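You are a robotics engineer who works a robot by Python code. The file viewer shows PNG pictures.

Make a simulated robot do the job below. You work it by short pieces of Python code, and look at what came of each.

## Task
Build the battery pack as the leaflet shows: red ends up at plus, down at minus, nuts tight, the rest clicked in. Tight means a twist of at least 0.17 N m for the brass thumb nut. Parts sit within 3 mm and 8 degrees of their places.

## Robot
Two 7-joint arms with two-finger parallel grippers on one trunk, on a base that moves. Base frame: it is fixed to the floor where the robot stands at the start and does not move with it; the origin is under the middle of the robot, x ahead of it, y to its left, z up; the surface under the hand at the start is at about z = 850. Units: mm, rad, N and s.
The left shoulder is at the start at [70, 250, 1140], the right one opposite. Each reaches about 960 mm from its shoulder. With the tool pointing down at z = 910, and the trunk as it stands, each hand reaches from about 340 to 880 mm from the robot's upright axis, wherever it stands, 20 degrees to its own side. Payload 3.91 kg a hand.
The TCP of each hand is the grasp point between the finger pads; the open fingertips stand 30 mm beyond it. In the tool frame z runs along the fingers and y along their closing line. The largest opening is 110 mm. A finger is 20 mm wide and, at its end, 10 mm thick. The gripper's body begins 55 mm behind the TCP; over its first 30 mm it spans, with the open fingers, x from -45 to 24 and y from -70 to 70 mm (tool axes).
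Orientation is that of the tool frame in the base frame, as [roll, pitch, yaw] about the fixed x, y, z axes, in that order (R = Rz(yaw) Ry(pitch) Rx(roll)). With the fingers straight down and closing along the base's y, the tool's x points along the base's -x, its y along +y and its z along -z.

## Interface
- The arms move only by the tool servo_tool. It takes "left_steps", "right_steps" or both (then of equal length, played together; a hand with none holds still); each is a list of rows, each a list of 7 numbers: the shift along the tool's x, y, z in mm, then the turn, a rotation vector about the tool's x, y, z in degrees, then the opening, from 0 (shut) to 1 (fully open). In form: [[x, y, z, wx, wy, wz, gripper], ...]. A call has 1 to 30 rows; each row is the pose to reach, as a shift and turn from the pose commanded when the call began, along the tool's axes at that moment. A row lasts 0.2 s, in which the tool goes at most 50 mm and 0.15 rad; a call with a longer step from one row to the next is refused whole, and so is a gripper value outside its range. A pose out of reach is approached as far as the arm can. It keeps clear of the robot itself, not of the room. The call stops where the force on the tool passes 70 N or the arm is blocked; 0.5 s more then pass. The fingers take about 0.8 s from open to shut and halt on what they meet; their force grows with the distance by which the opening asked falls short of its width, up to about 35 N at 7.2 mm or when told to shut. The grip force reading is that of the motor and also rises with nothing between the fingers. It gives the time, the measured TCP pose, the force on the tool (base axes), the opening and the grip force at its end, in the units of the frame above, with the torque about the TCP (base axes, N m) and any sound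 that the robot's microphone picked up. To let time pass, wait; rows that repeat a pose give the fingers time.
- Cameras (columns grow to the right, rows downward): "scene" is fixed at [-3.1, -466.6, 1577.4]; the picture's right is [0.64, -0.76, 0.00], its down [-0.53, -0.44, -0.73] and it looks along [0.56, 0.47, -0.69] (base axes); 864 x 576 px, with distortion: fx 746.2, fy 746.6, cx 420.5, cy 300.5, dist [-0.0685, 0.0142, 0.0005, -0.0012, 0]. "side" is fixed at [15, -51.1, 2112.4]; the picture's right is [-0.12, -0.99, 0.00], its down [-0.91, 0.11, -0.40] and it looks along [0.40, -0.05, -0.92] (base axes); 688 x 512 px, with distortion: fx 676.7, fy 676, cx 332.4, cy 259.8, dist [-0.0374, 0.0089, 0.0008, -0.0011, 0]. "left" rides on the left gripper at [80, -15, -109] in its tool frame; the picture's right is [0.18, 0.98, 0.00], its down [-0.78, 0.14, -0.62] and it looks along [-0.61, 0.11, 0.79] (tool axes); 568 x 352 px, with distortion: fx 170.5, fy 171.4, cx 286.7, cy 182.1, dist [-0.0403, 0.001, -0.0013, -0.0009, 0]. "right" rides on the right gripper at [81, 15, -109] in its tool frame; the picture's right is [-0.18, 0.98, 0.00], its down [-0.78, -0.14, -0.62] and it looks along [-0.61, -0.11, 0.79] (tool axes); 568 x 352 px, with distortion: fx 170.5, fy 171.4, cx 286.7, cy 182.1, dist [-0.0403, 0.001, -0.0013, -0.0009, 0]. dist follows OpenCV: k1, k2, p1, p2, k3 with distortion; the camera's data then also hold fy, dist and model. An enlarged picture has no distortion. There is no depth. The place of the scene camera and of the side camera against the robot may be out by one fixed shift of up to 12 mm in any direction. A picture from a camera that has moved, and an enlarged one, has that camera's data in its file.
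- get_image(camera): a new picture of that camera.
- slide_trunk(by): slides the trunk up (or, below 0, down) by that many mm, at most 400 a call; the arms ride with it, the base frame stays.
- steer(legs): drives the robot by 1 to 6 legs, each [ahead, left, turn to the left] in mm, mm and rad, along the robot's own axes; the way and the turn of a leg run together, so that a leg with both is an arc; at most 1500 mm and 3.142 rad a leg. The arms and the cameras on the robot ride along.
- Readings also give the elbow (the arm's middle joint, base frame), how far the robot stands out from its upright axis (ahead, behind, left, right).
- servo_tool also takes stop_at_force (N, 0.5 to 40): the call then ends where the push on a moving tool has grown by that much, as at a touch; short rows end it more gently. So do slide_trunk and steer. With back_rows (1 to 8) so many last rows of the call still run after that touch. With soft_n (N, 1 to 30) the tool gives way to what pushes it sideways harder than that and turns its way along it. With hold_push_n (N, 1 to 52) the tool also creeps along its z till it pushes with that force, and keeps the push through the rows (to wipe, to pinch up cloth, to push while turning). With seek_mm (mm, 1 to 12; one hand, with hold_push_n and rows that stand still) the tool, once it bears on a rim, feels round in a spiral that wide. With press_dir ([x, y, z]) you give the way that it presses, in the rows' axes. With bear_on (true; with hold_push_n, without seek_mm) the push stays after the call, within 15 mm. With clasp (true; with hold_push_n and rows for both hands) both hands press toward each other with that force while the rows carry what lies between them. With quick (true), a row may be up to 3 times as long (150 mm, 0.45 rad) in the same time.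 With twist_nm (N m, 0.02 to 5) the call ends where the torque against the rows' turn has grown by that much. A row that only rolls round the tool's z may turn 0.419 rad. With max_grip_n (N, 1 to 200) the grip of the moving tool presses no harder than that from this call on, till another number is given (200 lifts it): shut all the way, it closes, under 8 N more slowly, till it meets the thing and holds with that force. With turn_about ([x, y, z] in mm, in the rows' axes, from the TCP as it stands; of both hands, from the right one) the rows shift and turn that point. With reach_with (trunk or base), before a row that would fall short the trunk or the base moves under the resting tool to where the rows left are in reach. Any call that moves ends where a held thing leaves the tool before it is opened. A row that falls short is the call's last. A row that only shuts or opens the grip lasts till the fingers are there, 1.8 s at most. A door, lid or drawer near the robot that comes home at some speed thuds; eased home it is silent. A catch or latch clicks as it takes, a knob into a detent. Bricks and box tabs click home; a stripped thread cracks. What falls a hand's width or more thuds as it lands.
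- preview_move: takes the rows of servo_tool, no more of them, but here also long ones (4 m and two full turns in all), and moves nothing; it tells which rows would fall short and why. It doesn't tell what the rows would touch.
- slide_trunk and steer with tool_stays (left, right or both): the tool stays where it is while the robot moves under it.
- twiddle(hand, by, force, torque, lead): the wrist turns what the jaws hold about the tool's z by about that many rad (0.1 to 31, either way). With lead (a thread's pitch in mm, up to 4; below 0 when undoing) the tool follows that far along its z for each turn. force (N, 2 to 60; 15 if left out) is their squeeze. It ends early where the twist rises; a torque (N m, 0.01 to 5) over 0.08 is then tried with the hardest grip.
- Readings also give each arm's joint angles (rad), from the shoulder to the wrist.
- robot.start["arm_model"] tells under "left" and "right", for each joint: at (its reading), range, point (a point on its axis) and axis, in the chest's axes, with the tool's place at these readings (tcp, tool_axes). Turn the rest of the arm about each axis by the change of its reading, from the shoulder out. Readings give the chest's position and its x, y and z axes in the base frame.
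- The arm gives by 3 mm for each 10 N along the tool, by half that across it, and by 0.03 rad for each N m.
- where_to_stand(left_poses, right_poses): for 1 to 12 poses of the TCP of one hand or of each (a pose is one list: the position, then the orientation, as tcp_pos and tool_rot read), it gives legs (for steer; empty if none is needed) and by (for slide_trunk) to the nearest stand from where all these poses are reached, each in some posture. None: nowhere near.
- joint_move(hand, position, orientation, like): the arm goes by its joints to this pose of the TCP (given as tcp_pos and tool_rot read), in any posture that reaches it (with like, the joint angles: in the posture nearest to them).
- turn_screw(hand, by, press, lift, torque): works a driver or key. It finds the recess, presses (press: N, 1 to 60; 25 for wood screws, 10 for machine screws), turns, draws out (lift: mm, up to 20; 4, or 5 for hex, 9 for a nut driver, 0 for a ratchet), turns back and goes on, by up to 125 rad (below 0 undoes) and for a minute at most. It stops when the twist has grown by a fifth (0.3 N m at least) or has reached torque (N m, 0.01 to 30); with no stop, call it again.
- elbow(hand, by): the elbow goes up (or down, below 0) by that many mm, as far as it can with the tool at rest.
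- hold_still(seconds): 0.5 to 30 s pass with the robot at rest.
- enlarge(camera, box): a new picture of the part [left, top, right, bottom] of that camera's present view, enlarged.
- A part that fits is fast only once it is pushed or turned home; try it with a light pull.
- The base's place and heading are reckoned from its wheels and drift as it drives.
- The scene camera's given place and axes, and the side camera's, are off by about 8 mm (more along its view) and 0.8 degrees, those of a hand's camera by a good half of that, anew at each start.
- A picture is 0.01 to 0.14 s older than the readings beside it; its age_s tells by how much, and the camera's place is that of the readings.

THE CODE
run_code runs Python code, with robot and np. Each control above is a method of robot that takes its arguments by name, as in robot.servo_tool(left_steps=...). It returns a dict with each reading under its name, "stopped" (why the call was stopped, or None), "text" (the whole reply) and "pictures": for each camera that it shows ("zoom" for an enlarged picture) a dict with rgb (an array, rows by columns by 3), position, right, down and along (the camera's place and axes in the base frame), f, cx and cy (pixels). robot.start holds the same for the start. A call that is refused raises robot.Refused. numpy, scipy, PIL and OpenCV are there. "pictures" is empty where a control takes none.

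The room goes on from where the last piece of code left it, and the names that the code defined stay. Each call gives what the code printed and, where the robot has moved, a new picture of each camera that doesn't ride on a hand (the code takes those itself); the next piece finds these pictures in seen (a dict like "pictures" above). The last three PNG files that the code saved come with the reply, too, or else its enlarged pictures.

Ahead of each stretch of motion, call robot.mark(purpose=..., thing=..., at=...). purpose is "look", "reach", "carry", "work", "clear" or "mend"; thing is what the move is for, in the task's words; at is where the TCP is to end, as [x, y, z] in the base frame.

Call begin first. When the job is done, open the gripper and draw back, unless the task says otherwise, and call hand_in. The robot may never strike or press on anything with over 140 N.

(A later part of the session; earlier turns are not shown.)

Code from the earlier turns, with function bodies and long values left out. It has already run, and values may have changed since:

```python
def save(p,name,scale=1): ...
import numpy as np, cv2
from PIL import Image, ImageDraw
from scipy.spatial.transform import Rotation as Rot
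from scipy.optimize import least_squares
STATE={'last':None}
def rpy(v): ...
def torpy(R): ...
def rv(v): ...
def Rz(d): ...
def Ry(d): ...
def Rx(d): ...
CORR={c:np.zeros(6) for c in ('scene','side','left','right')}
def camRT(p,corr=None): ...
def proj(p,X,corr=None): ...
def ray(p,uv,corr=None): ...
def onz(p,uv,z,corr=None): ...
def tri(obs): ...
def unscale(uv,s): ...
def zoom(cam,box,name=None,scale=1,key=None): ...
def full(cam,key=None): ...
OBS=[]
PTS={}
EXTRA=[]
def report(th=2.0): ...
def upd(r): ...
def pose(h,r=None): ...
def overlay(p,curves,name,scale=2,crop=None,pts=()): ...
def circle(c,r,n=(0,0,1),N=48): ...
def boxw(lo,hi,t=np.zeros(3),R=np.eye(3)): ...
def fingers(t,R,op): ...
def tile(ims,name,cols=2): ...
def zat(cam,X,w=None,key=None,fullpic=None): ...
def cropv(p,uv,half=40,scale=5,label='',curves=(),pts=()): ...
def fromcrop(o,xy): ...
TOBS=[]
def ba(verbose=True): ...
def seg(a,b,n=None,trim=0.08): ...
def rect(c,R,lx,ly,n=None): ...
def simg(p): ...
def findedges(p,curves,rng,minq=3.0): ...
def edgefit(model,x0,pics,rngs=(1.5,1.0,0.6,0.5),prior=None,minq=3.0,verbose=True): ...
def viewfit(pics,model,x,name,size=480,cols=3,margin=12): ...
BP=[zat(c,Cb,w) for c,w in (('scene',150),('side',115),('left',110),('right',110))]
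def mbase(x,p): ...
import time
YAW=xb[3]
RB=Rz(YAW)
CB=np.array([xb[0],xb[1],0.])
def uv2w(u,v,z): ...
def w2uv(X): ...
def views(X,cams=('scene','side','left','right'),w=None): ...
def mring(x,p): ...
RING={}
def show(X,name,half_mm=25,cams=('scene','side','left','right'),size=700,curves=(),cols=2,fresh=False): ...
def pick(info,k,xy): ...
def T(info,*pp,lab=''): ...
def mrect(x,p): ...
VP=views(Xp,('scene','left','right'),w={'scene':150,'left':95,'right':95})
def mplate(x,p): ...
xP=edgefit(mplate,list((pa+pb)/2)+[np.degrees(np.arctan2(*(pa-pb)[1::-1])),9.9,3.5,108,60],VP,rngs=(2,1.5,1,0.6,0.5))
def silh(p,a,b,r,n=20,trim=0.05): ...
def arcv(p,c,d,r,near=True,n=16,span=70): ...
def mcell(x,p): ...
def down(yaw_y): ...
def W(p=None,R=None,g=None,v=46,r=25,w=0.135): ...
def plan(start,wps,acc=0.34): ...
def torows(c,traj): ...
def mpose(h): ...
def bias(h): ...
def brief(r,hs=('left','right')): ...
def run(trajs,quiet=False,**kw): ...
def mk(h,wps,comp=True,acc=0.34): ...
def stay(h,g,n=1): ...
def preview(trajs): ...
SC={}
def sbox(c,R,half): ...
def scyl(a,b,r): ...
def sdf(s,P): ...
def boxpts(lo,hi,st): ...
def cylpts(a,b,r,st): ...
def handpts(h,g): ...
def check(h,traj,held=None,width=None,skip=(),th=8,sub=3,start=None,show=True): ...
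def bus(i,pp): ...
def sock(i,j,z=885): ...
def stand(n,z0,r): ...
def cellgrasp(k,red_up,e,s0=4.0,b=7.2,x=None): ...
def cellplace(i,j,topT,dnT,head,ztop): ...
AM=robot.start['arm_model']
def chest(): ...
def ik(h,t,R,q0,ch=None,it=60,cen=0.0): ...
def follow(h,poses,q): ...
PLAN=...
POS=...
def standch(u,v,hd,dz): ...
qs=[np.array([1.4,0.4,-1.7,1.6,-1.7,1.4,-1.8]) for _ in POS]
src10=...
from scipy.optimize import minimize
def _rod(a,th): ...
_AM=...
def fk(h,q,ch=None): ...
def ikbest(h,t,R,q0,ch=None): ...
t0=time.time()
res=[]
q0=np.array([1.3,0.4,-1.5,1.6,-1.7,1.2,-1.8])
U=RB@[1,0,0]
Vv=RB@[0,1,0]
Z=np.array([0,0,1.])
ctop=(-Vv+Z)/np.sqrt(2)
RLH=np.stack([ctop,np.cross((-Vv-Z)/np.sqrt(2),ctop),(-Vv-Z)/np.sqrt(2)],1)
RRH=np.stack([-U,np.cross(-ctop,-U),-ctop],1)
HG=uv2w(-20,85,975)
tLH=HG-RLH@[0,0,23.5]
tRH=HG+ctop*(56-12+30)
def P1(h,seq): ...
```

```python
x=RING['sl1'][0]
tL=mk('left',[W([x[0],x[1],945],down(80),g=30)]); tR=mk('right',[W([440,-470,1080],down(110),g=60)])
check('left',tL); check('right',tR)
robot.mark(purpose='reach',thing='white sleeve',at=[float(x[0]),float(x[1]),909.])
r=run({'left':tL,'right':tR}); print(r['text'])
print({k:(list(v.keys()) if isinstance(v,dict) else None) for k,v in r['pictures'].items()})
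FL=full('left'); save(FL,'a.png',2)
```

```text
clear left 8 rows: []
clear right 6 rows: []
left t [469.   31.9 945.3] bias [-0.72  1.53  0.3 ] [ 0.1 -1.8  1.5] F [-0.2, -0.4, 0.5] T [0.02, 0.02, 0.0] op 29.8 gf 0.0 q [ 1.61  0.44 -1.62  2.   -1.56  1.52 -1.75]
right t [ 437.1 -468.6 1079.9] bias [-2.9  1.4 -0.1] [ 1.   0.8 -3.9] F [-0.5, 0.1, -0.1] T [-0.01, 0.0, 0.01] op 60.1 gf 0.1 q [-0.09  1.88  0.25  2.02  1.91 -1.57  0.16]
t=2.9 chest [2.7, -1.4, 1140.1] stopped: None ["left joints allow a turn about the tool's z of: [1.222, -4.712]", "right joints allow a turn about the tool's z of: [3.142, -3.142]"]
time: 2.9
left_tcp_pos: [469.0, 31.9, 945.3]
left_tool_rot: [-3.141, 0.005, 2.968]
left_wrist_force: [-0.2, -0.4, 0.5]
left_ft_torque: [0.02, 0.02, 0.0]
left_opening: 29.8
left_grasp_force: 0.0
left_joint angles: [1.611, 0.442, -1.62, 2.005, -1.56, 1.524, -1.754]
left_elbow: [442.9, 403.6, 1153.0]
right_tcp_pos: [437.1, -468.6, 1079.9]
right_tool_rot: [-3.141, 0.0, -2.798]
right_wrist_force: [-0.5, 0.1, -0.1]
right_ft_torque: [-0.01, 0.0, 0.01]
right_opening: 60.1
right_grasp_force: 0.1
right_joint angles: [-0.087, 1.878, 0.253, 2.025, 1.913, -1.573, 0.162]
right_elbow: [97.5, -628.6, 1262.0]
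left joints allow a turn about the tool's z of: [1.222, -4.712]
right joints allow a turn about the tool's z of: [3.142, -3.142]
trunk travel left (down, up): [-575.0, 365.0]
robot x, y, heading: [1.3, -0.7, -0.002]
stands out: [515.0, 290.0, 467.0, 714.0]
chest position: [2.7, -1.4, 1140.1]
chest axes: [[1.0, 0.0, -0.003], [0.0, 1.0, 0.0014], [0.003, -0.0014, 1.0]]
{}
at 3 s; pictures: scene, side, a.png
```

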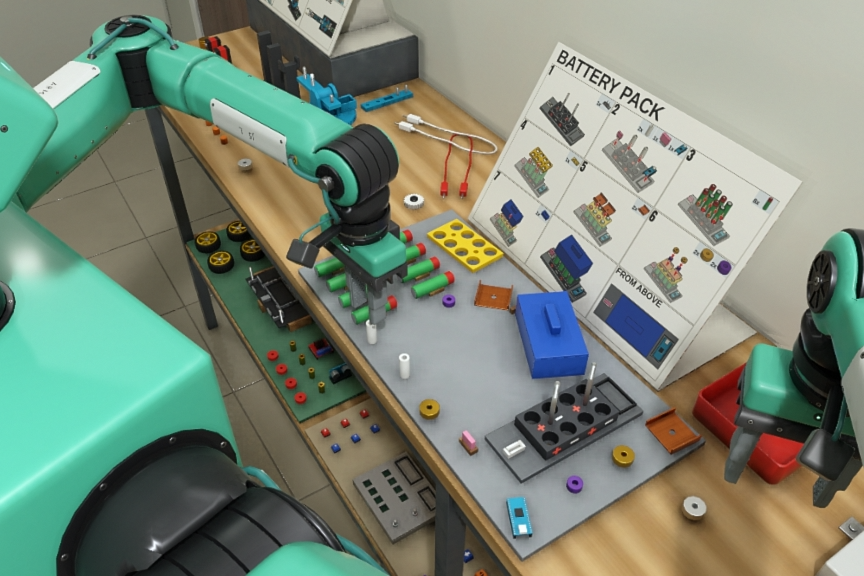

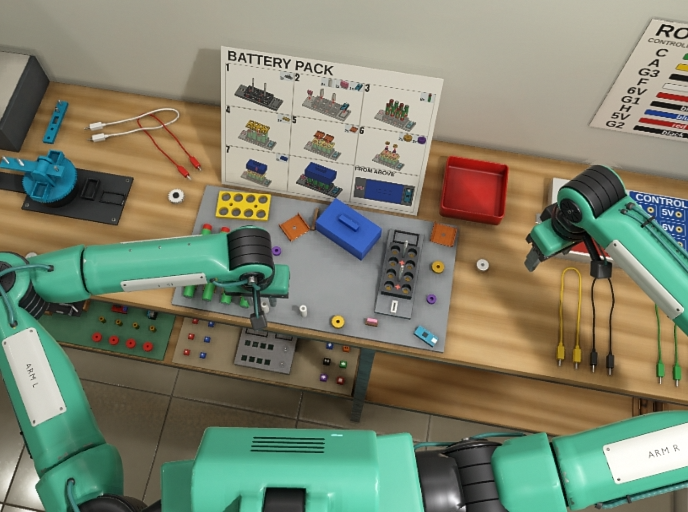

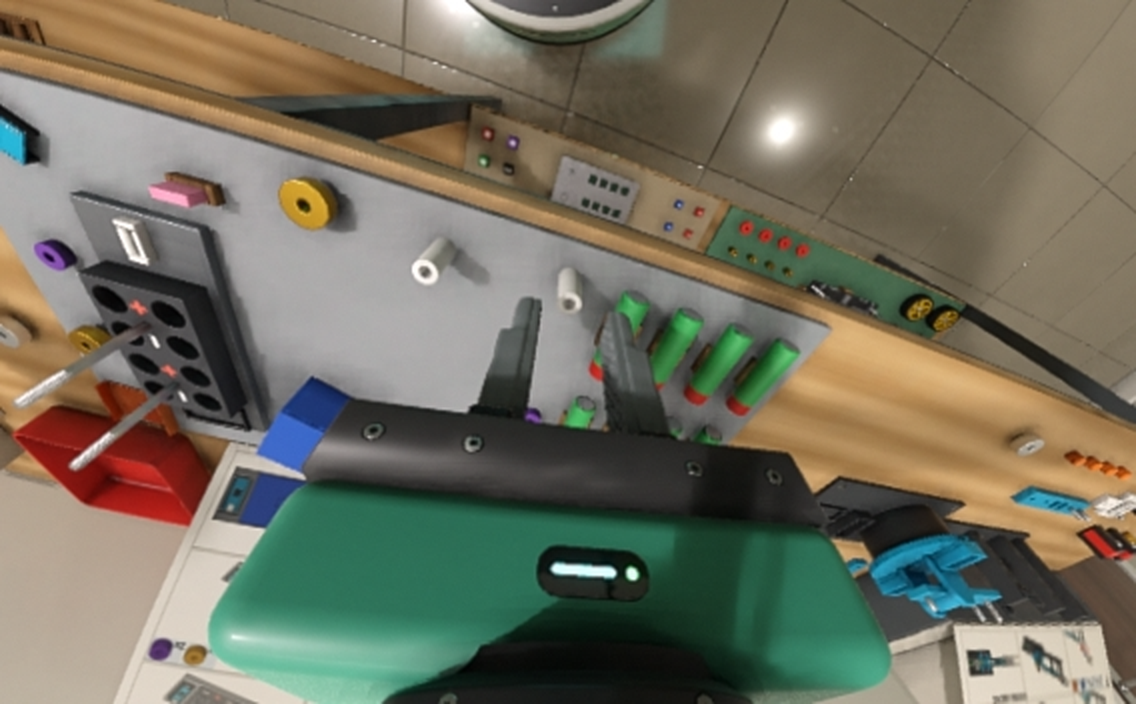

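```python
src11=r'''
_zoom0=zoom
def zoom(cam,box,name=None,scale=1,key=None):
    z=_zoom0(cam,box,name,scale,key); z['shot']=(cam,STATE['last']['time']) if cam in('left','right') else None
    return z
SHOT={}
def camRT(p,corr=None):
    c=(CORR if corr is None else corr)[p['cam']]
    if '_R0' not in p:
        u,s,vt=np.linalg.svd(np.stack([p['right'],p['down'],p['along']],1)); p['_R0']=u@vt
    R0=p['_R0']; return R0@rv(c[3:]), p['position']+R0@c[:3]
def fit2d(p,curves,X,rngs=(1.2,0.8,0.5,0.4),minq=3.0):
    """shift the curves across the line of sight till they lie on the edges; gives the pixel of X"""
    R,t=camRT(p); d=(X-t)/np.linalg.norm(X-t); a=np.cross(d,[0,0,1] if abs(d[2])<0.999 else [1,0,0]); a/=np.linalg.norm(a); b=np.cross(d,a)
    dep=((X-t)@R)[2]; y=np.zeros(2); J=np.stack([proj(p,X+a)-proj(p,X),proj(p,X+b)-proj(p,X)],1)
    for rg in rngs:
        cv=[c+a*y[0]+b*y[1] for c in curves]; E=findedges(p,cv,max(2.0,rg*p['f']/dep),minq)
        n=np.concatenate([e[1][e[2]] for e in E]); o=np.concatenate([((e[0]-proj(p,c))*e[1]).sum(1)[e[2]] for c,e in zip(cv,E)])
        gi=np.concatenate([np.full(e[2].sum(),k) for k,e in enumerate(E)]); tot=sum(len(c) for c in cv)
        if len(o)<8: return None,0,9
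        Am=np.concatenate([n@J,np.eye(len(cv))[gi]],1); pr=np.concatenate([np.zeros((len(cv),2)),np.eye(len(cv))*0.5],1); s=np.zeros(Am.shape[1]); s[:2]=0
        w=np.ones(len(o))
        for it in range(12):
            s=np.linalg.lstsq(np.concatenate([Am*w[:,None],pr]),np.concatenate([o*w,np.zeros(len(cv))]),rcond=None)[0]; r=Am@s-o; w=1/np.sqrt(1+(r/0.6)**2)
        y+=s[:2]
    return proj(p,X+a*y[0]+b*y[1]),float(np.sum(np.abs(r)<1.0))/tot,float(np.median(np.abs(r)))
FEAT={}  # name -> radii
def featcurves(n,X=None):
    X=PTS[n] if X is None else X; return [circle(X,r,N=36) for r in FEAT[n]]
def observe(cam,names,add=True,pics=None,minin=0.6,img=None,rngs=(1.2,0.8,0.5,0.4)):
    fp=full(cam) if pics is None else None; ims=[]; zs=list(pics or []); out={}
    for n in names:
        X=PTS[n]; z=None
        for c in zs:
            u,v=proj(c,X); Hh,Ww=c['rgb'].shape[:2]; R,t=camRT(c); m=(max(FEAT[n])+2)*c['f']/((X-t)@R)[2]
            if m<u<Ww-m and m<v<Hh-m: z=c; break
        if z is None:
            if fp is None: continue
            R,t=camRT(fp); q=(X-t)@R; u,v=proj(fp,X); Hh,Ww=fp['rgb'].shape[:2]
            if q[2]<20 or abs(q[0]/q[2])>1.9 or not(8<u<Ww-8 and 8<v<Hh-8): continue
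            z=zat(cam,X,fullpic=fp); zs.append(z)
        uv,inl,med=fit2d(z,featcurves(n),X,rngs)
        if uv is None: continue
        e=onz(z,uv,X[2])-X; ok=inl>=minin; out[n]=(z,uv,e,ok)
        if pics is None: print(' ',cam,n,'off',e[:2],'inl %.2f med %.2f'%(inl,med),'' if ok else 'REJECT')
        if ok and add: OBS.append((z,n,uv,0.35))
        if img:
            cv=[proj(z,c) for c in featcurves(n,X+e)]; half=int(np.abs(np.concatenate(cv)-uv).max()+10)
            ims.append(cropv(z,uv,half,max(1,round(240/2/half)),n,curves=cv).resize((240,240)))
    if img and ims: tile(ims,img,6)
    return out
def ba(verbose=True,sp=(0.15,0.6)):
    names=sorted({o[1] for o in OBS}|{o[1] for o in TOBS}); cams=['scene','side','left','right']
    shots=sorted({o[0].get('shot') or (o[0]['cam'],0.0) for o in OBS if o[0]['cam'] in('left','right')})
    idx={n:i for i,n in enumerate(names)}; NP=24+3*len(names)
    x0=np.concatenate([CORR[c]*[1,1,1,1000,1000,1000] for c in cams]+[PTS[n] for n in names]+[SHOT.get(s,np.zeros(6)) for s in shots])
    allo=[(p,n,np.ones(3),np.zeros(3),np.eye(3),uv,s) for p,n,uv,s in OBS]+list(TOBS)
    si=np.array([shots.index(o[0].get('shot') or (o[0]['cam'],0.0)) if o[0]['cam'] in('left','right') else -1 for o in OBS]+[-1]*len(TOBS))
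    ci=np.array([cams.index(o[0]['cam']) for o in allo]); pi=np.array([idx[o[1]] for o in allo])
    sg=np.array([o[2] for o in allo],float); tt=np.array([o[3] for o in allo]); RR=np.array([o[4] for o in allo])
    uv=np.array([o[5] for o in allo],float); ss=np.array([o[6] for o in allo],float); z0={c:np.zeros(6) for c in cams}
    R0=np.array([camRT(o[0],z0)[0] for o in allo]); t0=np.array([o[0]['position'] for o in allo])
    ff=np.array([o[0]['f'] for o in allo]); cc=np.array([[o[0]['cx'],o[0]['cy']] for o in allo])
    pri={'scene':[7,7,9,9,9,9],'side':[7,7,9,9,9,9],'left':[2.5,2.5,3.5,5,5,5],'right':[2.5,2.5,3.5,5,5,5]}
    def unpack(x): return {c:x[6*i:6*i+6]/[1,1,1,1000,1000,1000] for i,c in enumerate(cams)}, x[24:NP].reshape(-1,3)
    def rr(x):
        co,P=unpack(x); c=np.array([co[k] for k in cams]); dR=rv(c[:,3:]); S=np.concatenate([x[NP:].reshape(-1,6),np.zeros((1,6))])[si]
        X=tt+np.einsum('nij,nj->ni',RR,sg*P[pi]); q=np.einsum('nji,nj->ni',R0,X-t0)
        q=q+S[:,:3]+np.cross(S[:,3:]/1000,q-[0,0,135])-c[ci,:3]; q=np.einsum('nji,nj->ni',dR[ci],q)
        return ff[:,None]*q[:,:2]/q[:,2:]+cc-uv, q[:,2]
    def res(x):
        co,P=unpack(x); out=[x[6*i:6*i+6]/pri[c] for i,c in enumerate(cams)]
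        e=rr(x)[0]/ss[:,None]; m=np.linalg.norm(e,axis=1,keepdims=True)+1e-9; out.append((e*np.sqrt(2*4*(np.sqrt(1+m*m/4)-1))/m).ravel())
        pd={n:P[i] for n,i in idx.items()}
        for f in EXTRA: out.append(np.ravel(f(co,pd)))
        out.append(((P-x0[24:NP].reshape(-1,3))/300).ravel()); out.append((x[NP:].reshape(-1,6)/np.repeat(sp,3)).ravel())
        return np.concatenate(out)
    s=least_squares(res,x0,method='lm',max_nfev=len(x0)*15)
    co,P=unpack(s.x)
    for c in cams: CORR[c]=co[c]
    for n,i in idx.items(): PTS[n]=P[i].copy()
    for k,sh in enumerate(shots): SHOT[sh]=s.x[NP+6*k:NP+6*k+6].copy()
    cov=np.linalg.inv(s.jac.T@s.jac); sd=np.sqrt(np.diag(cov))
    if verbose:
        for i,c in enumerate(cams): print(c,s.x[6*i:6*i+6],'+-',sd[6*i:6*i+6])
        print('cost',round(s.cost,1),'n',len(allo))
        for sh in shots[-8:]: print('  shot',sh,SHOT[sh])
        e,dep=rr(s.x)
        for k,o in enumerate(allo):
            if np.linalg.norm(e[k])/ss[k]>3.5: print('  res',k,o[0]['cam'],o[1],e[k],'px',round(np.linalg.norm(e[k])/ff[k]*dep[k],2),'mm')
    return {n:sd[24+3*i:27+3*i] for n,i in idx.items()}
'''
open('geo.py','a').write(src11); exec(src11)
FEAT.update(sl1=(3.3,6.5),sl2=(3.3,6.5),spL=(3.4,9),spR=(3.4,9),nutL=(3.3,12.1),nutR=(3.3,12.1),stud1=(2.2,),stud2=(2.2,),busL=(3.6,),busR=(3.6,))
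SK=['k%d%s'%(i,'r' if j<0 else 'l') for i in range(4) for j in(-1,1)]
for i in range(4):
    for j in(-1,1): n='k%d%s'%(i,'r' if j<0 else 'l'); FEAT[n]=(9.67,); PTS[n]=uv2w((i-1.5)*26.09,j*17.05,884.95)
YH=[]
for a,b in ((-39,-17),(39,-17),(-39,17),(39,17)):
    n='y%+d%+d'%(a,b); YH.append(n); FEAT[n]=(10.05,); PTS[n]=xP[:3]+Rz(xP[3])@[a,b,0]
OBS[:]=[o for o in OBS if o[1] not in RING and o[1] in('stud1','stud2','plus1','plus2','busL','busR','chip','usb','silver')]
OBS[:]=[(p,n,uv,max(s,0.7)) for p,n,uv,s in OBS]
for k in RING:
    PTS[k]=RING[k][0][:3].copy()
    for p in RING[k][1]: observe(p['cam'],[k],pics=[p])
for p in BP: observe(p['cam'],SK,pics=[p])
for p in VP: observe(p['cam'],YH,pics=[p])
observe('side',YH)
observe('left',['sl1','sl2','nutL','spR','k0l','k0r','k1l','k2l','k3l'],img='a.png')
observe('right',['sl1','sl2','nutL','spR','nutR','spL','busR','stud1','stud2']+SK+YH,img='b.png')
sd=ba()
for k in PTS:
    if k in sd: print(k,PTS[k],sd[k])
```

```text
side y-39-17 off [-0.74 -0.52] inl 1.00 med 0.06 
  side y+39-17 off [-0.69 -0.45] inl 0.86 med 0.11 
  side y-39+17 off [-0.78 -0.48] inl 1.00 med 0.07 
  side y+39+17 off [-0.76 -0.37] inl 1.00 med 0.07 
  left sl1 off [-0.69 -0.43] inl 0.70 med 0.50 
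  left sl2 off [-0.48 -0.58] inl 0.99 med 0.18 
  left nutL off [-0.3  -0.66] inl 0.86 med 0.21 
  left spR off [ 0.08 -1.83] inl 0.99 med 0.25 
  left k0l off [-0.11 -1.28] inl 1.00 med 0.22 
  left k0r off [-0.05 -1.46] inl 1.00 med 0.18 
  left k1l off [-0.  -1.3] inl 0.97 med 0.14 
  left k2l off [-0.02 -1.21] inl 1.00 med 0.19 
  left k3l off [ 0.05 -1.21] inl 0.97 med 0.14 
  right sl1 off [-0.72  0.24] inl 0.42 med 0.47 REJECT
  right sl2 off [0.52 0.57] inl 0.32 med 0.31 REJECT
  right nutL off [0.31 2.58] inl 0.54 med 0.37 REJECT
  right spR off [0.59 0.74] inl 0.30 med 0.53 REJECT
  right nutR off [0.06 1.96] inl 0.96 med 0.22 
  right spL off [-1.68 -1.24] inl 0.47 med 0.40 REJECT
  right busR off [0.75 0.91] inl 0.54 med 0.48 REJECT
  right stud1 off [0.6  1.11] inl 0.59 med 0.26 REJECT
  right stud2 off [-0.6  -0.69] inl 0.41 med 0.62 REJECT
  right k0r off [-0.02  2.39] inl 1.00 med 0.13 
  right k0l off [0.57 0.2 ] inl 0.14 med 0.97 REJECT
  right k1r off [-0.01  2.36] inl 1.00 med 0.12 
  right k1l off [0.38 2.65] inl 0.76 med 0.17 
  right k2r off [0.09 2.29] inl 1.00 med 0.18 
  right k2l off [0.15 2.53] inl 1.00 med 0.10 
  right k3r off [0.18 2.2 ] inl 1.00 med 0.13 
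  right k3l off [0.34 2.37] inl 0.70 med 0.16 
  right y+39-17 off [1.19 3.03] inl 1.00 med 0.14 
  right y-39+17 off [0.68 2.57] inl 1.00 med 0.13 
  right y+39+17 off [0.94 3.35] inl 1.00 med 0.09 
scene [ -1.53  -2.46  -3.52  -1.33 -10.24   3.34] +- [0.51 0.74 0.56 0.69 0.64 0.51]
side [-10.15  -6.66  -2.42  -6.5    4.6    1.71] +- [0.73 1.06 0.77 0.88 0.61 0.33]
left [ 1.91 -2.29 -5.25 -0.06  0.09 -2.67] +- [0.09 0.44 0.6  0.99 0.61 0.45]
right [ 1.11  1.64  3.47  0.11  7.52 -5.43] +- [0.08 0.43 0.6  0.94 0.53 0.47]
cost 47.0 n 159
  shot ('left', 0.0) [-0.01 -0.   -0.02 -0.3  -0.18  0.49]
  shot ('left', 2.9) [-0.26 -0.09  0.15  0.25  0.26 -0.41]
  shot ('right', 0.0) [ 0.01  0.09  0.14 -0.58 -0.19 -0.59]
  shot ('right', 2.9) [ 0.22 -0.05 -0.11  0.45  0.49  0.57]
stud1 [ 487.93 -234.56  958.13] [0.32 0.22 0.8 ]
stud2 [ 537.77 -250.93  957.63] [0.37 0.24 0.83]
nutR [ 513.41 -319.8   873.76] [0.28 0.15 0.75]
spR [ 449.63 -295.66  868.09] [0.27 0.14 0.74]
silver [ 510.21 -411.85  864.58] [0.4  0.27 0.86]
plus1 [ 475.44 -230.56  886.6 ] [0.37 0.24 0.86]
plus2 [ 524.97 -246.83  886.5 ] [0.41 0.25 0.89]
busR [ 586.83 -346.1   862.01] [0.49 0.28 0.94]
chip [ 378.19 -269.65  870.03] [0.41 0.26 1.02]
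usb [ 363.41 -284.38  872.91] [0.39 0.25 1.  ]
sl1 [468.85  30.23 893.63] [0.25 0.13 0.73]
sl2 [451.35 -42.75 893.74] [0.24 0.12 0.72]
nutL [ 423.73 -106.57  874.04] [0.25 0.13 0.72]
spL [590.72  -2.3  867.38] [0.3  0.18 0.76]
busL [639.96 -43.76 861.74] [0.64 0.39 1.09]
fin [ 9.81 56.03 30.08] [0.06 0.11 0.66]
scr25 [ 23.6   25.26 -64.58] [0.19 0.06 0.7 ]
scr45 [ 23.61  46.07 -64.57] [0.19 0.1  0.7 ]
k0r [ 470.3  -246.74  885.87] [0.25 0.13 0.73]
k0l [ 481.04 -214.42  885.82] [0.25 0.13 0.73]
k1r [ 494.98 -254.92  885.85] [0.26 0.14 0.73]
k1l [ 505.79 -222.59  885.79] [0.26 0.14 0.73]
k2r [ 519.72 -263.14  885.75] [0.27 0.14 0.74]
k2l [ 530.45 -230.8   885.65] [0.26 0.14 0.73]
k3r [ 544.46 -271.35  885.68] [0.27 0.15 0.74]
k3l [ 555.18 -239.03  885.56] [0.27 0.14 0.74]
y-39-17 [711.08  15.36 866.89] [0.37 0.22 0.8 ]
y+39-17 [726.85  91.88 866.76] [0.39 0.25 0.81]
y-39+17 [677.72  22.2  866.99] [0.35 0.21 0.79]
y+39+17 [693.38  98.77 866.95] [0.37 0.24 0.8 ]
at 3 s; pictures: a.png, b.png
```

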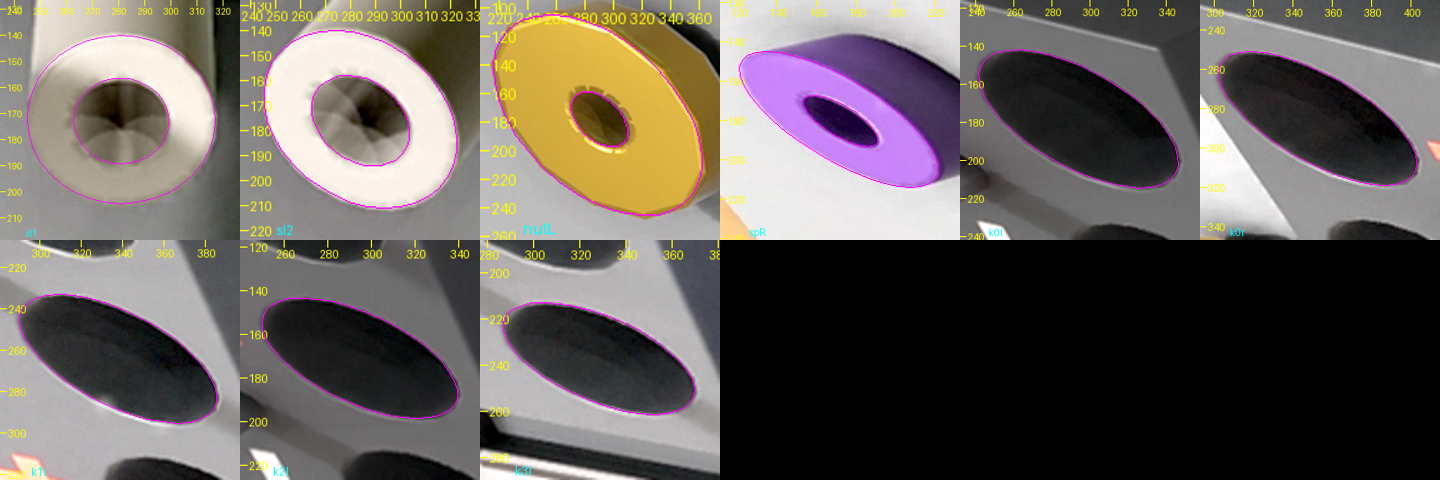

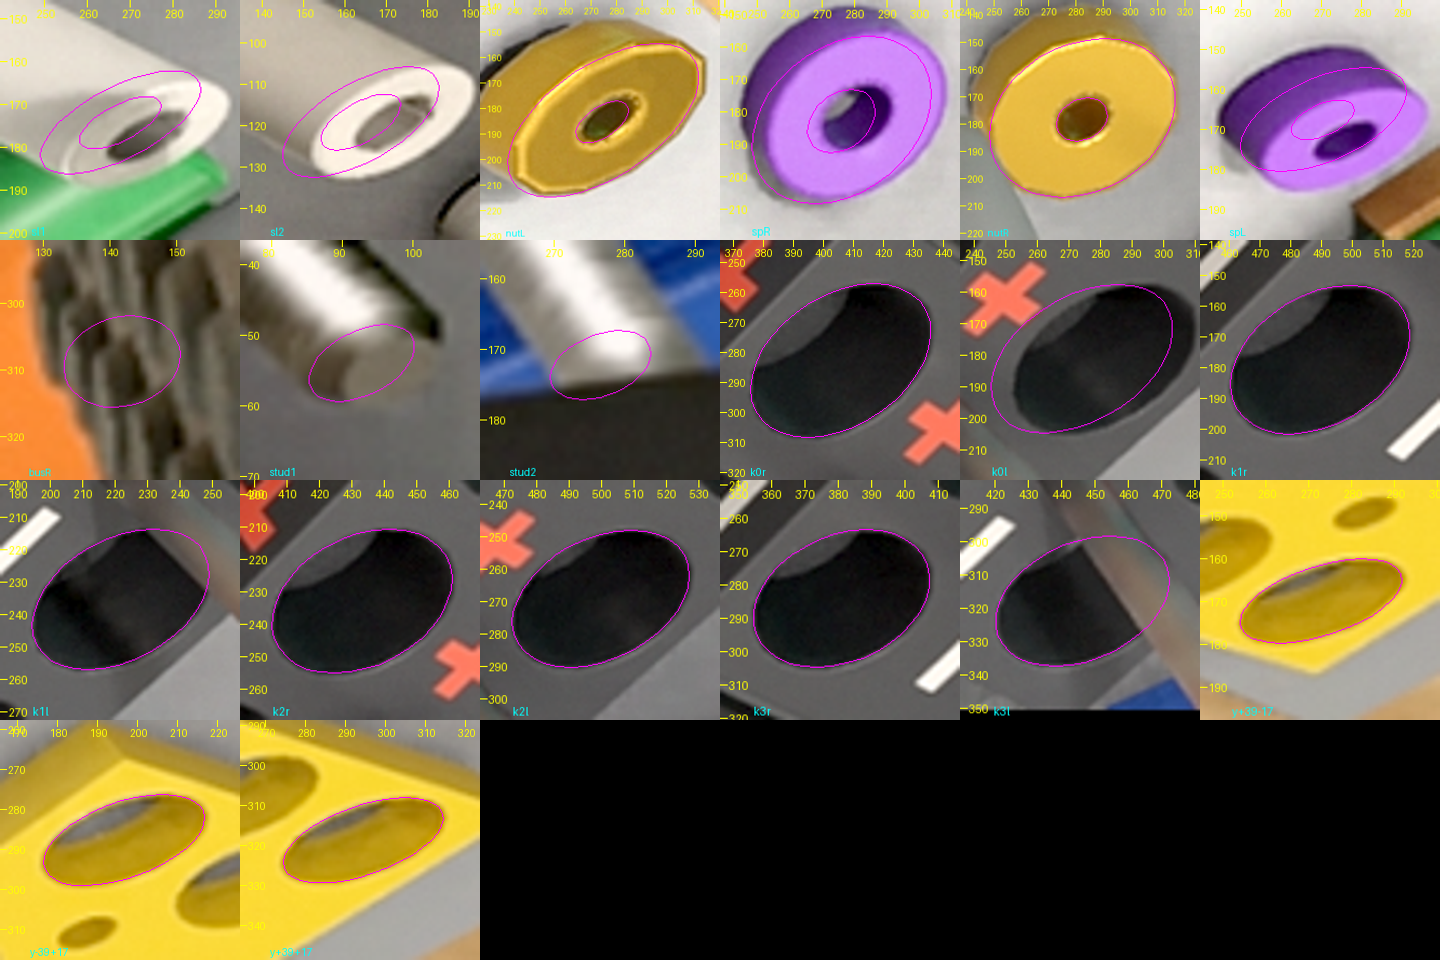

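```python
observe('right',['sl1','sl2','nutL','spR','spL','k0l','stud1'])
sd=ba(verbose=False)
def rebase():
    global CB,RB,YAW,U,Vv
    P=np.array([PTS[n] for n in SK]); M=np.array([[(i-1.5)*26,j*17] for i in range(4) for j in(-1,1)])
    c=P[:,:2].mean(0); Q=P[:,:2]-c; YAW=np.degrees(np.arctan2((M[:,0]*Q[:,1]-M[:,1]*Q[:,0]).sum(),(M*Q).sum())); RB=Rz(YAW); CB=np.array([c[0],c[1],0.]); U=RB[:,0]; Vv=RB[:,1]
    print('base',CB,YAW,'z',P[:,2].mean(),'scale',np.sqrt((Q*Q).sum()/(M*M).sum()),'studs',w2uv(PTS['stud1']),w2uv(PTS['stud2']))
rebase()
sh=np.array([-0.95,0,0.6])
for n,s in list(SC.items()): SC[n]=(s[0],s[1]+sh,s[2]+sh if s[0]=='c' else s[2],s[3])
ZM=860
X=PTS['sl1']; print(X)
tL=mk('left',[W([X[0],X[1],910],down(80),g=24,v=25)])
check('left',tL)
r=run({'left':tL}); print(pose('left')[0]-X)
```

```text
right sl1 off [-0.06  1.29] inl 0.91 med 0.22 
  right sl2 off [-0.24  1.02] inl 1.00 med 0.17 
  right nutL off [-0.31  0.87] inl 0.92 med 0.33 
  right spR off [-0.16  0.48] inl 0.97 med 0.15 
  right spL off [0.01 0.82] inl 0.95 med 0.11 
  right k0l off [-0.05  0.68] inl 1.00 med 0.14 
  right stud1 off [0.34 0.83] inl 0.65 med 0.09 
base [ 512.8  -242.92    0.  ] -18.374277240653996 z 885.621155680914 scale 1.0019940593323289 studs [-26.02   0.16 958.24] [ 26.29   0.25 957.53]
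[468.89  30.23 893.51]
clear left 4 rows: [((4.0, 3), ('fing', 'sl1'))]
left t [468.6  30.4 909.9] bias [-1.01  1.7   0.2 ] [1.6 3.  0.5] F [0.1, -0.2, -0.7] T [0.02, 0.04, -0.01] op 23.8 gf 0.0 q [ 1.56  0.43 -1.66  1.99 -1.62  1.49 -1.76]
t=4.2 chest [2.8, -1.5, 1140.1] stopped: None ["left joints allow a turn about the tool's z of: [1.222, -4.712]"]
[-0.29  0.17 16.39]
at 4 s; pictures: scene, side, 209_zoom.png, 210_zoom.png, 211_zoom.png
```

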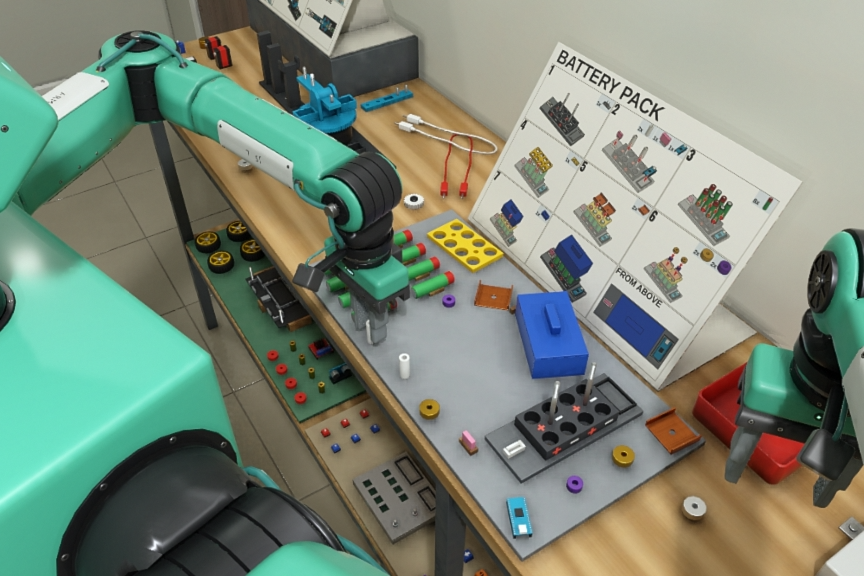

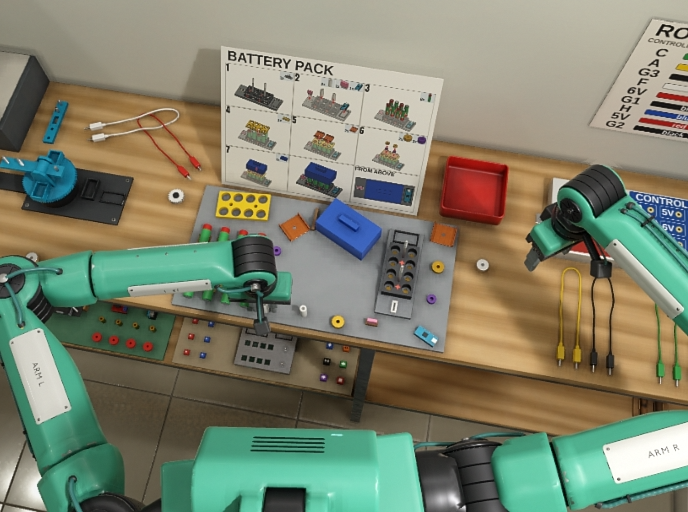

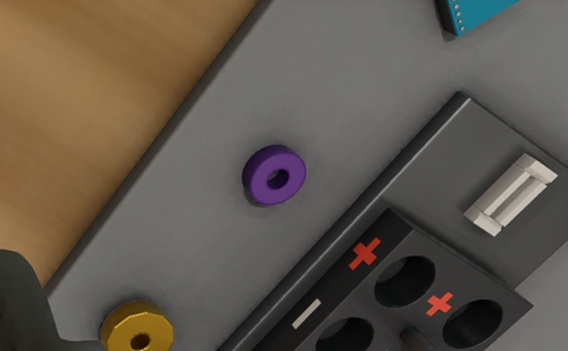

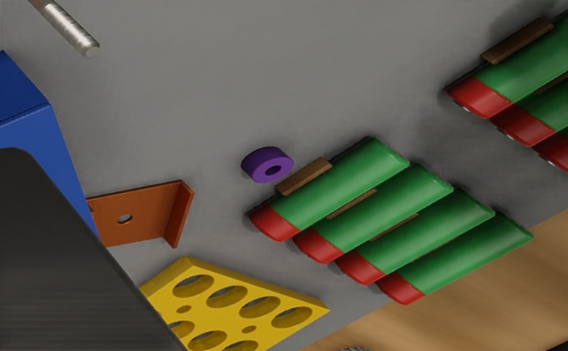

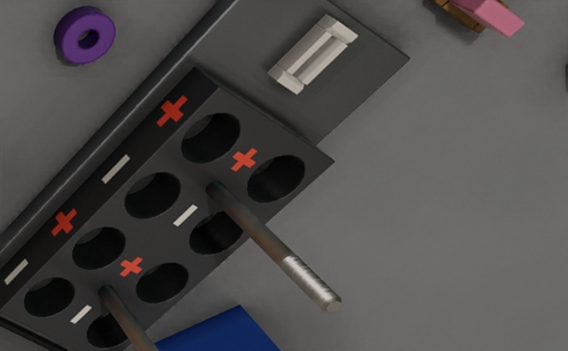

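```python
observe('left',['sl1','sl2','nutL','k0l','k0r','k1l','k2l','k3l'])
sd=ba(sp=(0.3,2.0)); print(PTS['sl1'],pose('left')[0]); rebase()
r=run({'left':stay('left',0,1)})
z=zat('left',PTS['sl1']-[0,0,12]); z2=zat('scene',PTS['sl1'])
uv,inl,med=fit2d(z,featcurves('sl1'),PTS['sl1']); print(onz(z,uv,PTS['sl1'][2])-PTS['sl1'],inl)
t,R=pose('left'); print((onz(z,uv,PTS['sl1'][2])-t)@R)
tile([overlay(z,featcurves('sl1')+fingers(t,R,r['left_opening']),None,1.2),overlay(z2,featcurves('sl1'),None,1,crop=(200,100,660,520))],'a.png')
```

```text
left sl1 off [-0.02  0.2 ] inl 0.19 med 0.62 REJECT
  left sl2 off [ 1.64 -0.35] inl 0.85 med 0.20 
  left nutL off [ 1.28 -0.66] inl 0.85 med 0.24 
  left k0l off [ 1.53 -1.67] inl 0.95 med 0.24 
  left k0r off [ 1.46 -1.96] inl 0.95 med 0.20 
  left k1l off [ 1.65 -1.78] inl 0.97 med 0.15 
  left k2l off [ 2.02 -2.12] inl 1.00 med 0.24 
scene [-2.55 -0.36 -3.19  1.34 -8.66  1.76] +- [0.59 0.83 0.58 0.85 0.74 0.62]
side [-9.72 -2.95 -2.38 -3.06  4.17  1.97] +- [0.83 1.27 0.8  1.08 0.72 0.37]
left [ 1.9  -2.83 -4.98 -3.26  0.21 -3.03] +- [0.11 0.46 0.61 1.46 0.79 0.67]
right [ 1.03  1.11  3.71 -3.43  8.21 -5.24] +- [0.11 0.46 0.61 1.44 0.81 0.7 ]
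cost 47.1 n 172
  shot ('left', 0.0) [-0.06 -0.13  0.19 -0.36  0.47  0.47]
  shot ('left', 2.9) [-0.35 -0.68  0.14  1.37 -0.24 -1.12]
  shot ('left', 4.2) [ 0.01  0.75 -0.05 -0.03 -1.93  0.27]
  shot ('right', 0.0) [ 0.07  0.07  0.21 -0.94  0.01 -0.96]
  shot ('right', 2.9) [ 0.15  0.08 -0.29  1.27  1.93  1.25]
  res 145 right fin [-0.17 -2.84] px 0.45 mm
[469.78  30.32 893.45] [468.6  30.4 909.9]
base [ 513.67 -242.87    0.  ] -18.37241292233057 z 885.7225863892475 scale 1.0018238286969448 studs [-26.28   0.07 958.2 ] [ 26.07   0.17 957.68]
left t [468.9  30.3 910.1] bias [-0.71  1.6   0.4 ] [1.9 5.  0.5] F [-0.2, 0.9, -0.5] T [-0.01, 0.0, -0.02] op 11.5 gf 34.7 q [ 1.56  0.43 -1.66  1.99 -1.62  1.49 -1.76]
t=4.8 chest [2.8, -1.4, 1140.1] stopped: None ["left joints allow a turn about the tool's z of: [1.222, -4.712]"]
[ 1.06 -1.11  0.  ] 0.6891891891891891
[-2.22 -0.74 16.64]
at 5 s; pictures: scene, side, a.png
```

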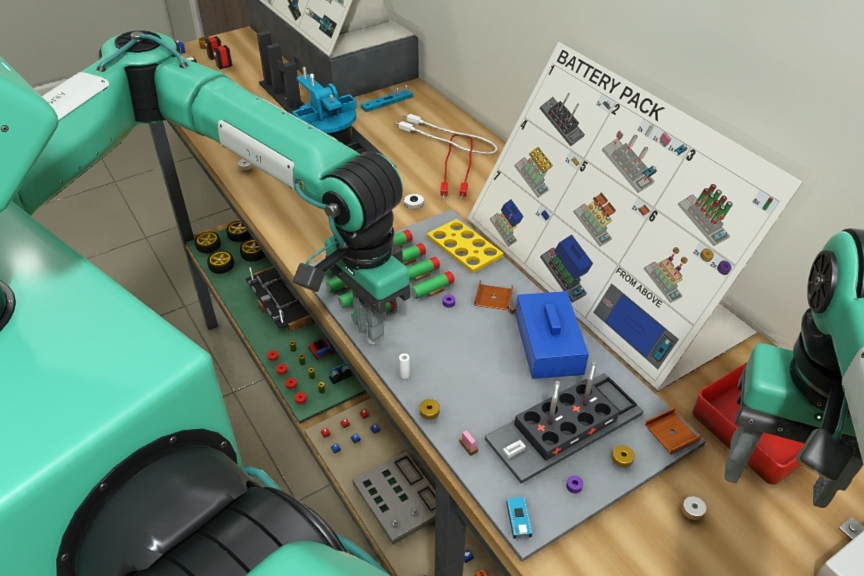

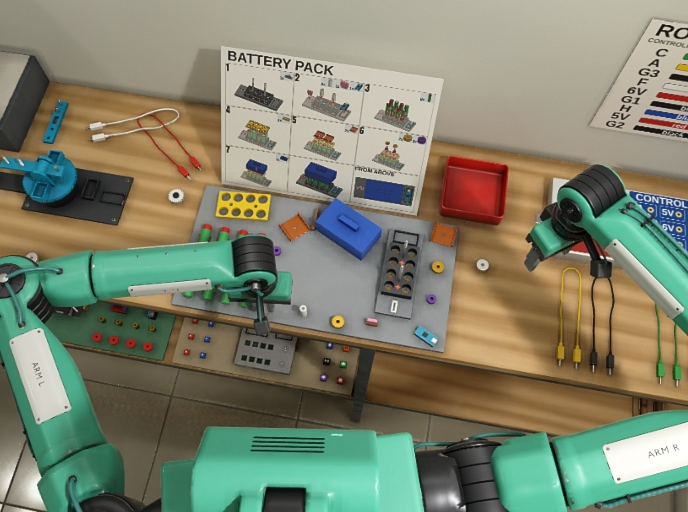

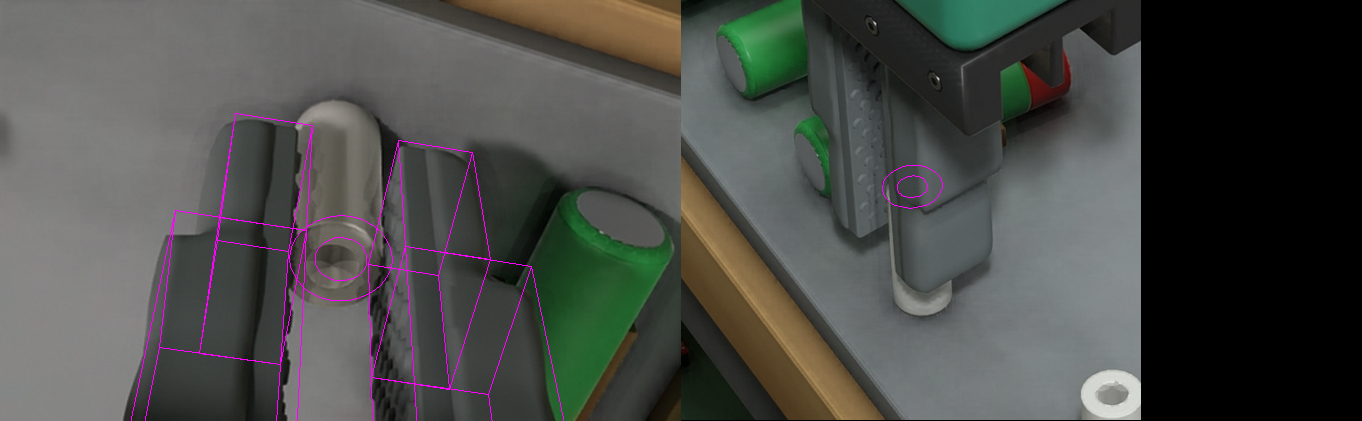

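```python
src12=r'''
def toolpic(p,h=None,r=None):
    """the same picture with its camera given in the tool frame"""
    t,R=pose(h or p['cam'],r); q={k:v for k,v in p.items() if k!='_R0'}
    q['position']=(p['position']-t)@R
    for k in('right','down','along'): q[k]=p[k]@R
    return q
def aim(pT,X,R): return np.asarray(X,float)-R@np.asarray(pT,float)
def dot(name='z.png'): Image.new('RGB',(8,8)).save(name)
def bright(p,g=0.6):
    q=dict(p); q['rgb']=(np.clip((p['rgb']/255.)**g,0,1)*255).astype(np.uint8); return q
'''
open('geo.py','a').write(src12); exec(src12)
zt=toolpic(z)
def msl(x,p):
    a=np.array([x[0],x[1],16.6]); b=np.array([x[2],x[3],50.4])
    return [circle(a,3.3,N=36),arcv(p,a,[0,0,1],6.5,near=False,span=50),arcv(p,b,[0,0,1],6.5,span=65)]+silh(p,a+(b-a)*0.6,b,6.5,10)
xs=edgefit(msl,[-2.2,-0.7,-2.2,-0.7],[zt],rngs=(0.8,0.5,0.4),minq=1.5)
viewfit([zt],msl,xs,'a.png',500,1)
SC.pop('sl1'); HP=np.array([xs[2],xs[3],50.4]); held=cylpts((xs[0],xs[1],16.6),HP,6.5,2)
Rp=down(72); S=PTS['stud2'].copy(); S[2]=958
tg=aim(HP,S+[0,0,6],Rp); t,R=pose('left')
tL=mk('left',[W(t+[0,0,60],r=40),W(tg+Vv*60+[0,0,14],Rp,r=40),W(tg+[0,0,12],r=10),W(tg,v=15)])
check('left',tL,held,13)
```

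```text
fit [-2.19 -0.76 -2.37 -0.25] n 83 med px 0.58 inl 0.95
clear left 12 rows: [((1.4, 0), ('held', 'mat')), ((5.7, 11), ('held', 'stud2'))]
at 5 s; pictures: a.png
```

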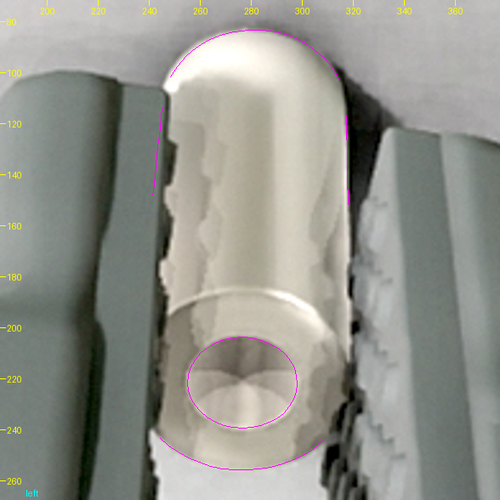

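```python
robot.mark(purpose='carry',thing='white sleeve',at=[float(a) for a in aim(HP,[S[0],S[1],886],Rp)])
r=run({'left':tL})
t,R=pose('left'); Bw=t+R@HP; print('bottom',Bw,'stud',S)
o=observe('left',SK+['stud1','spR','nutR'],img='b.png')
info=show(S+[0,0,6],'a.png',22,cams=('scene','side','left','right'),size=520,curves=[circle(Bw,6.5),circle(S,2.2),circle(S-[0,0,1],3)],fresh=True)
```

```text
left t [ 537.2 -250.3 1014.1] bias [0.2  1.26 0.1 ] [1.3 4.1 0. ] F [-0.3, 0.1, 0.6] T [0.02, -0.04, 0.0] op 11.5 gf 34.7 q [ 1.7  -0.3  -1.54  1.07 -1.46  1.62 -2.08]
t=7.6 chest [4.7, -3.0, 1138.2] stopped: None ["left joints allow a turn about the tool's z of: [0.873, -5.061]"]
bottom [ 539.42 -251.31  963.7 ] stud [ 538.46 -250.92  958.  ]
  left k0r off [0.5  0.26] inl 0.92 med 0.27 
  left k0l off [0.45 0.15] inl 0.97 med 0.17 
  left k1r off [0.43 0.38] inl 0.89 med 0.19 
  left k1l off [0.39 0.35] inl 0.68 med 0.37 
  left k2r off [0.46 0.38] inl 0.86 med 0.17 
  left k2l off [0.39 0.36] inl 0.84 med 0.28 
  left k3r off [0.5  0.38] inl 0.95 med 0.20 
  left k3l off [0.59 0.46] inl 0.86 med 0.35 
  left stud1 off [0.62 0.22] inl 0.92 med 0.08 
  left spR off [0.64 0.29] inl 1.00 med 0.10 
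  left nutR off [0.66 0.25] inl 0.91 med 0.20
at 8 s; pictures: scene, side, b.png, a.png
```

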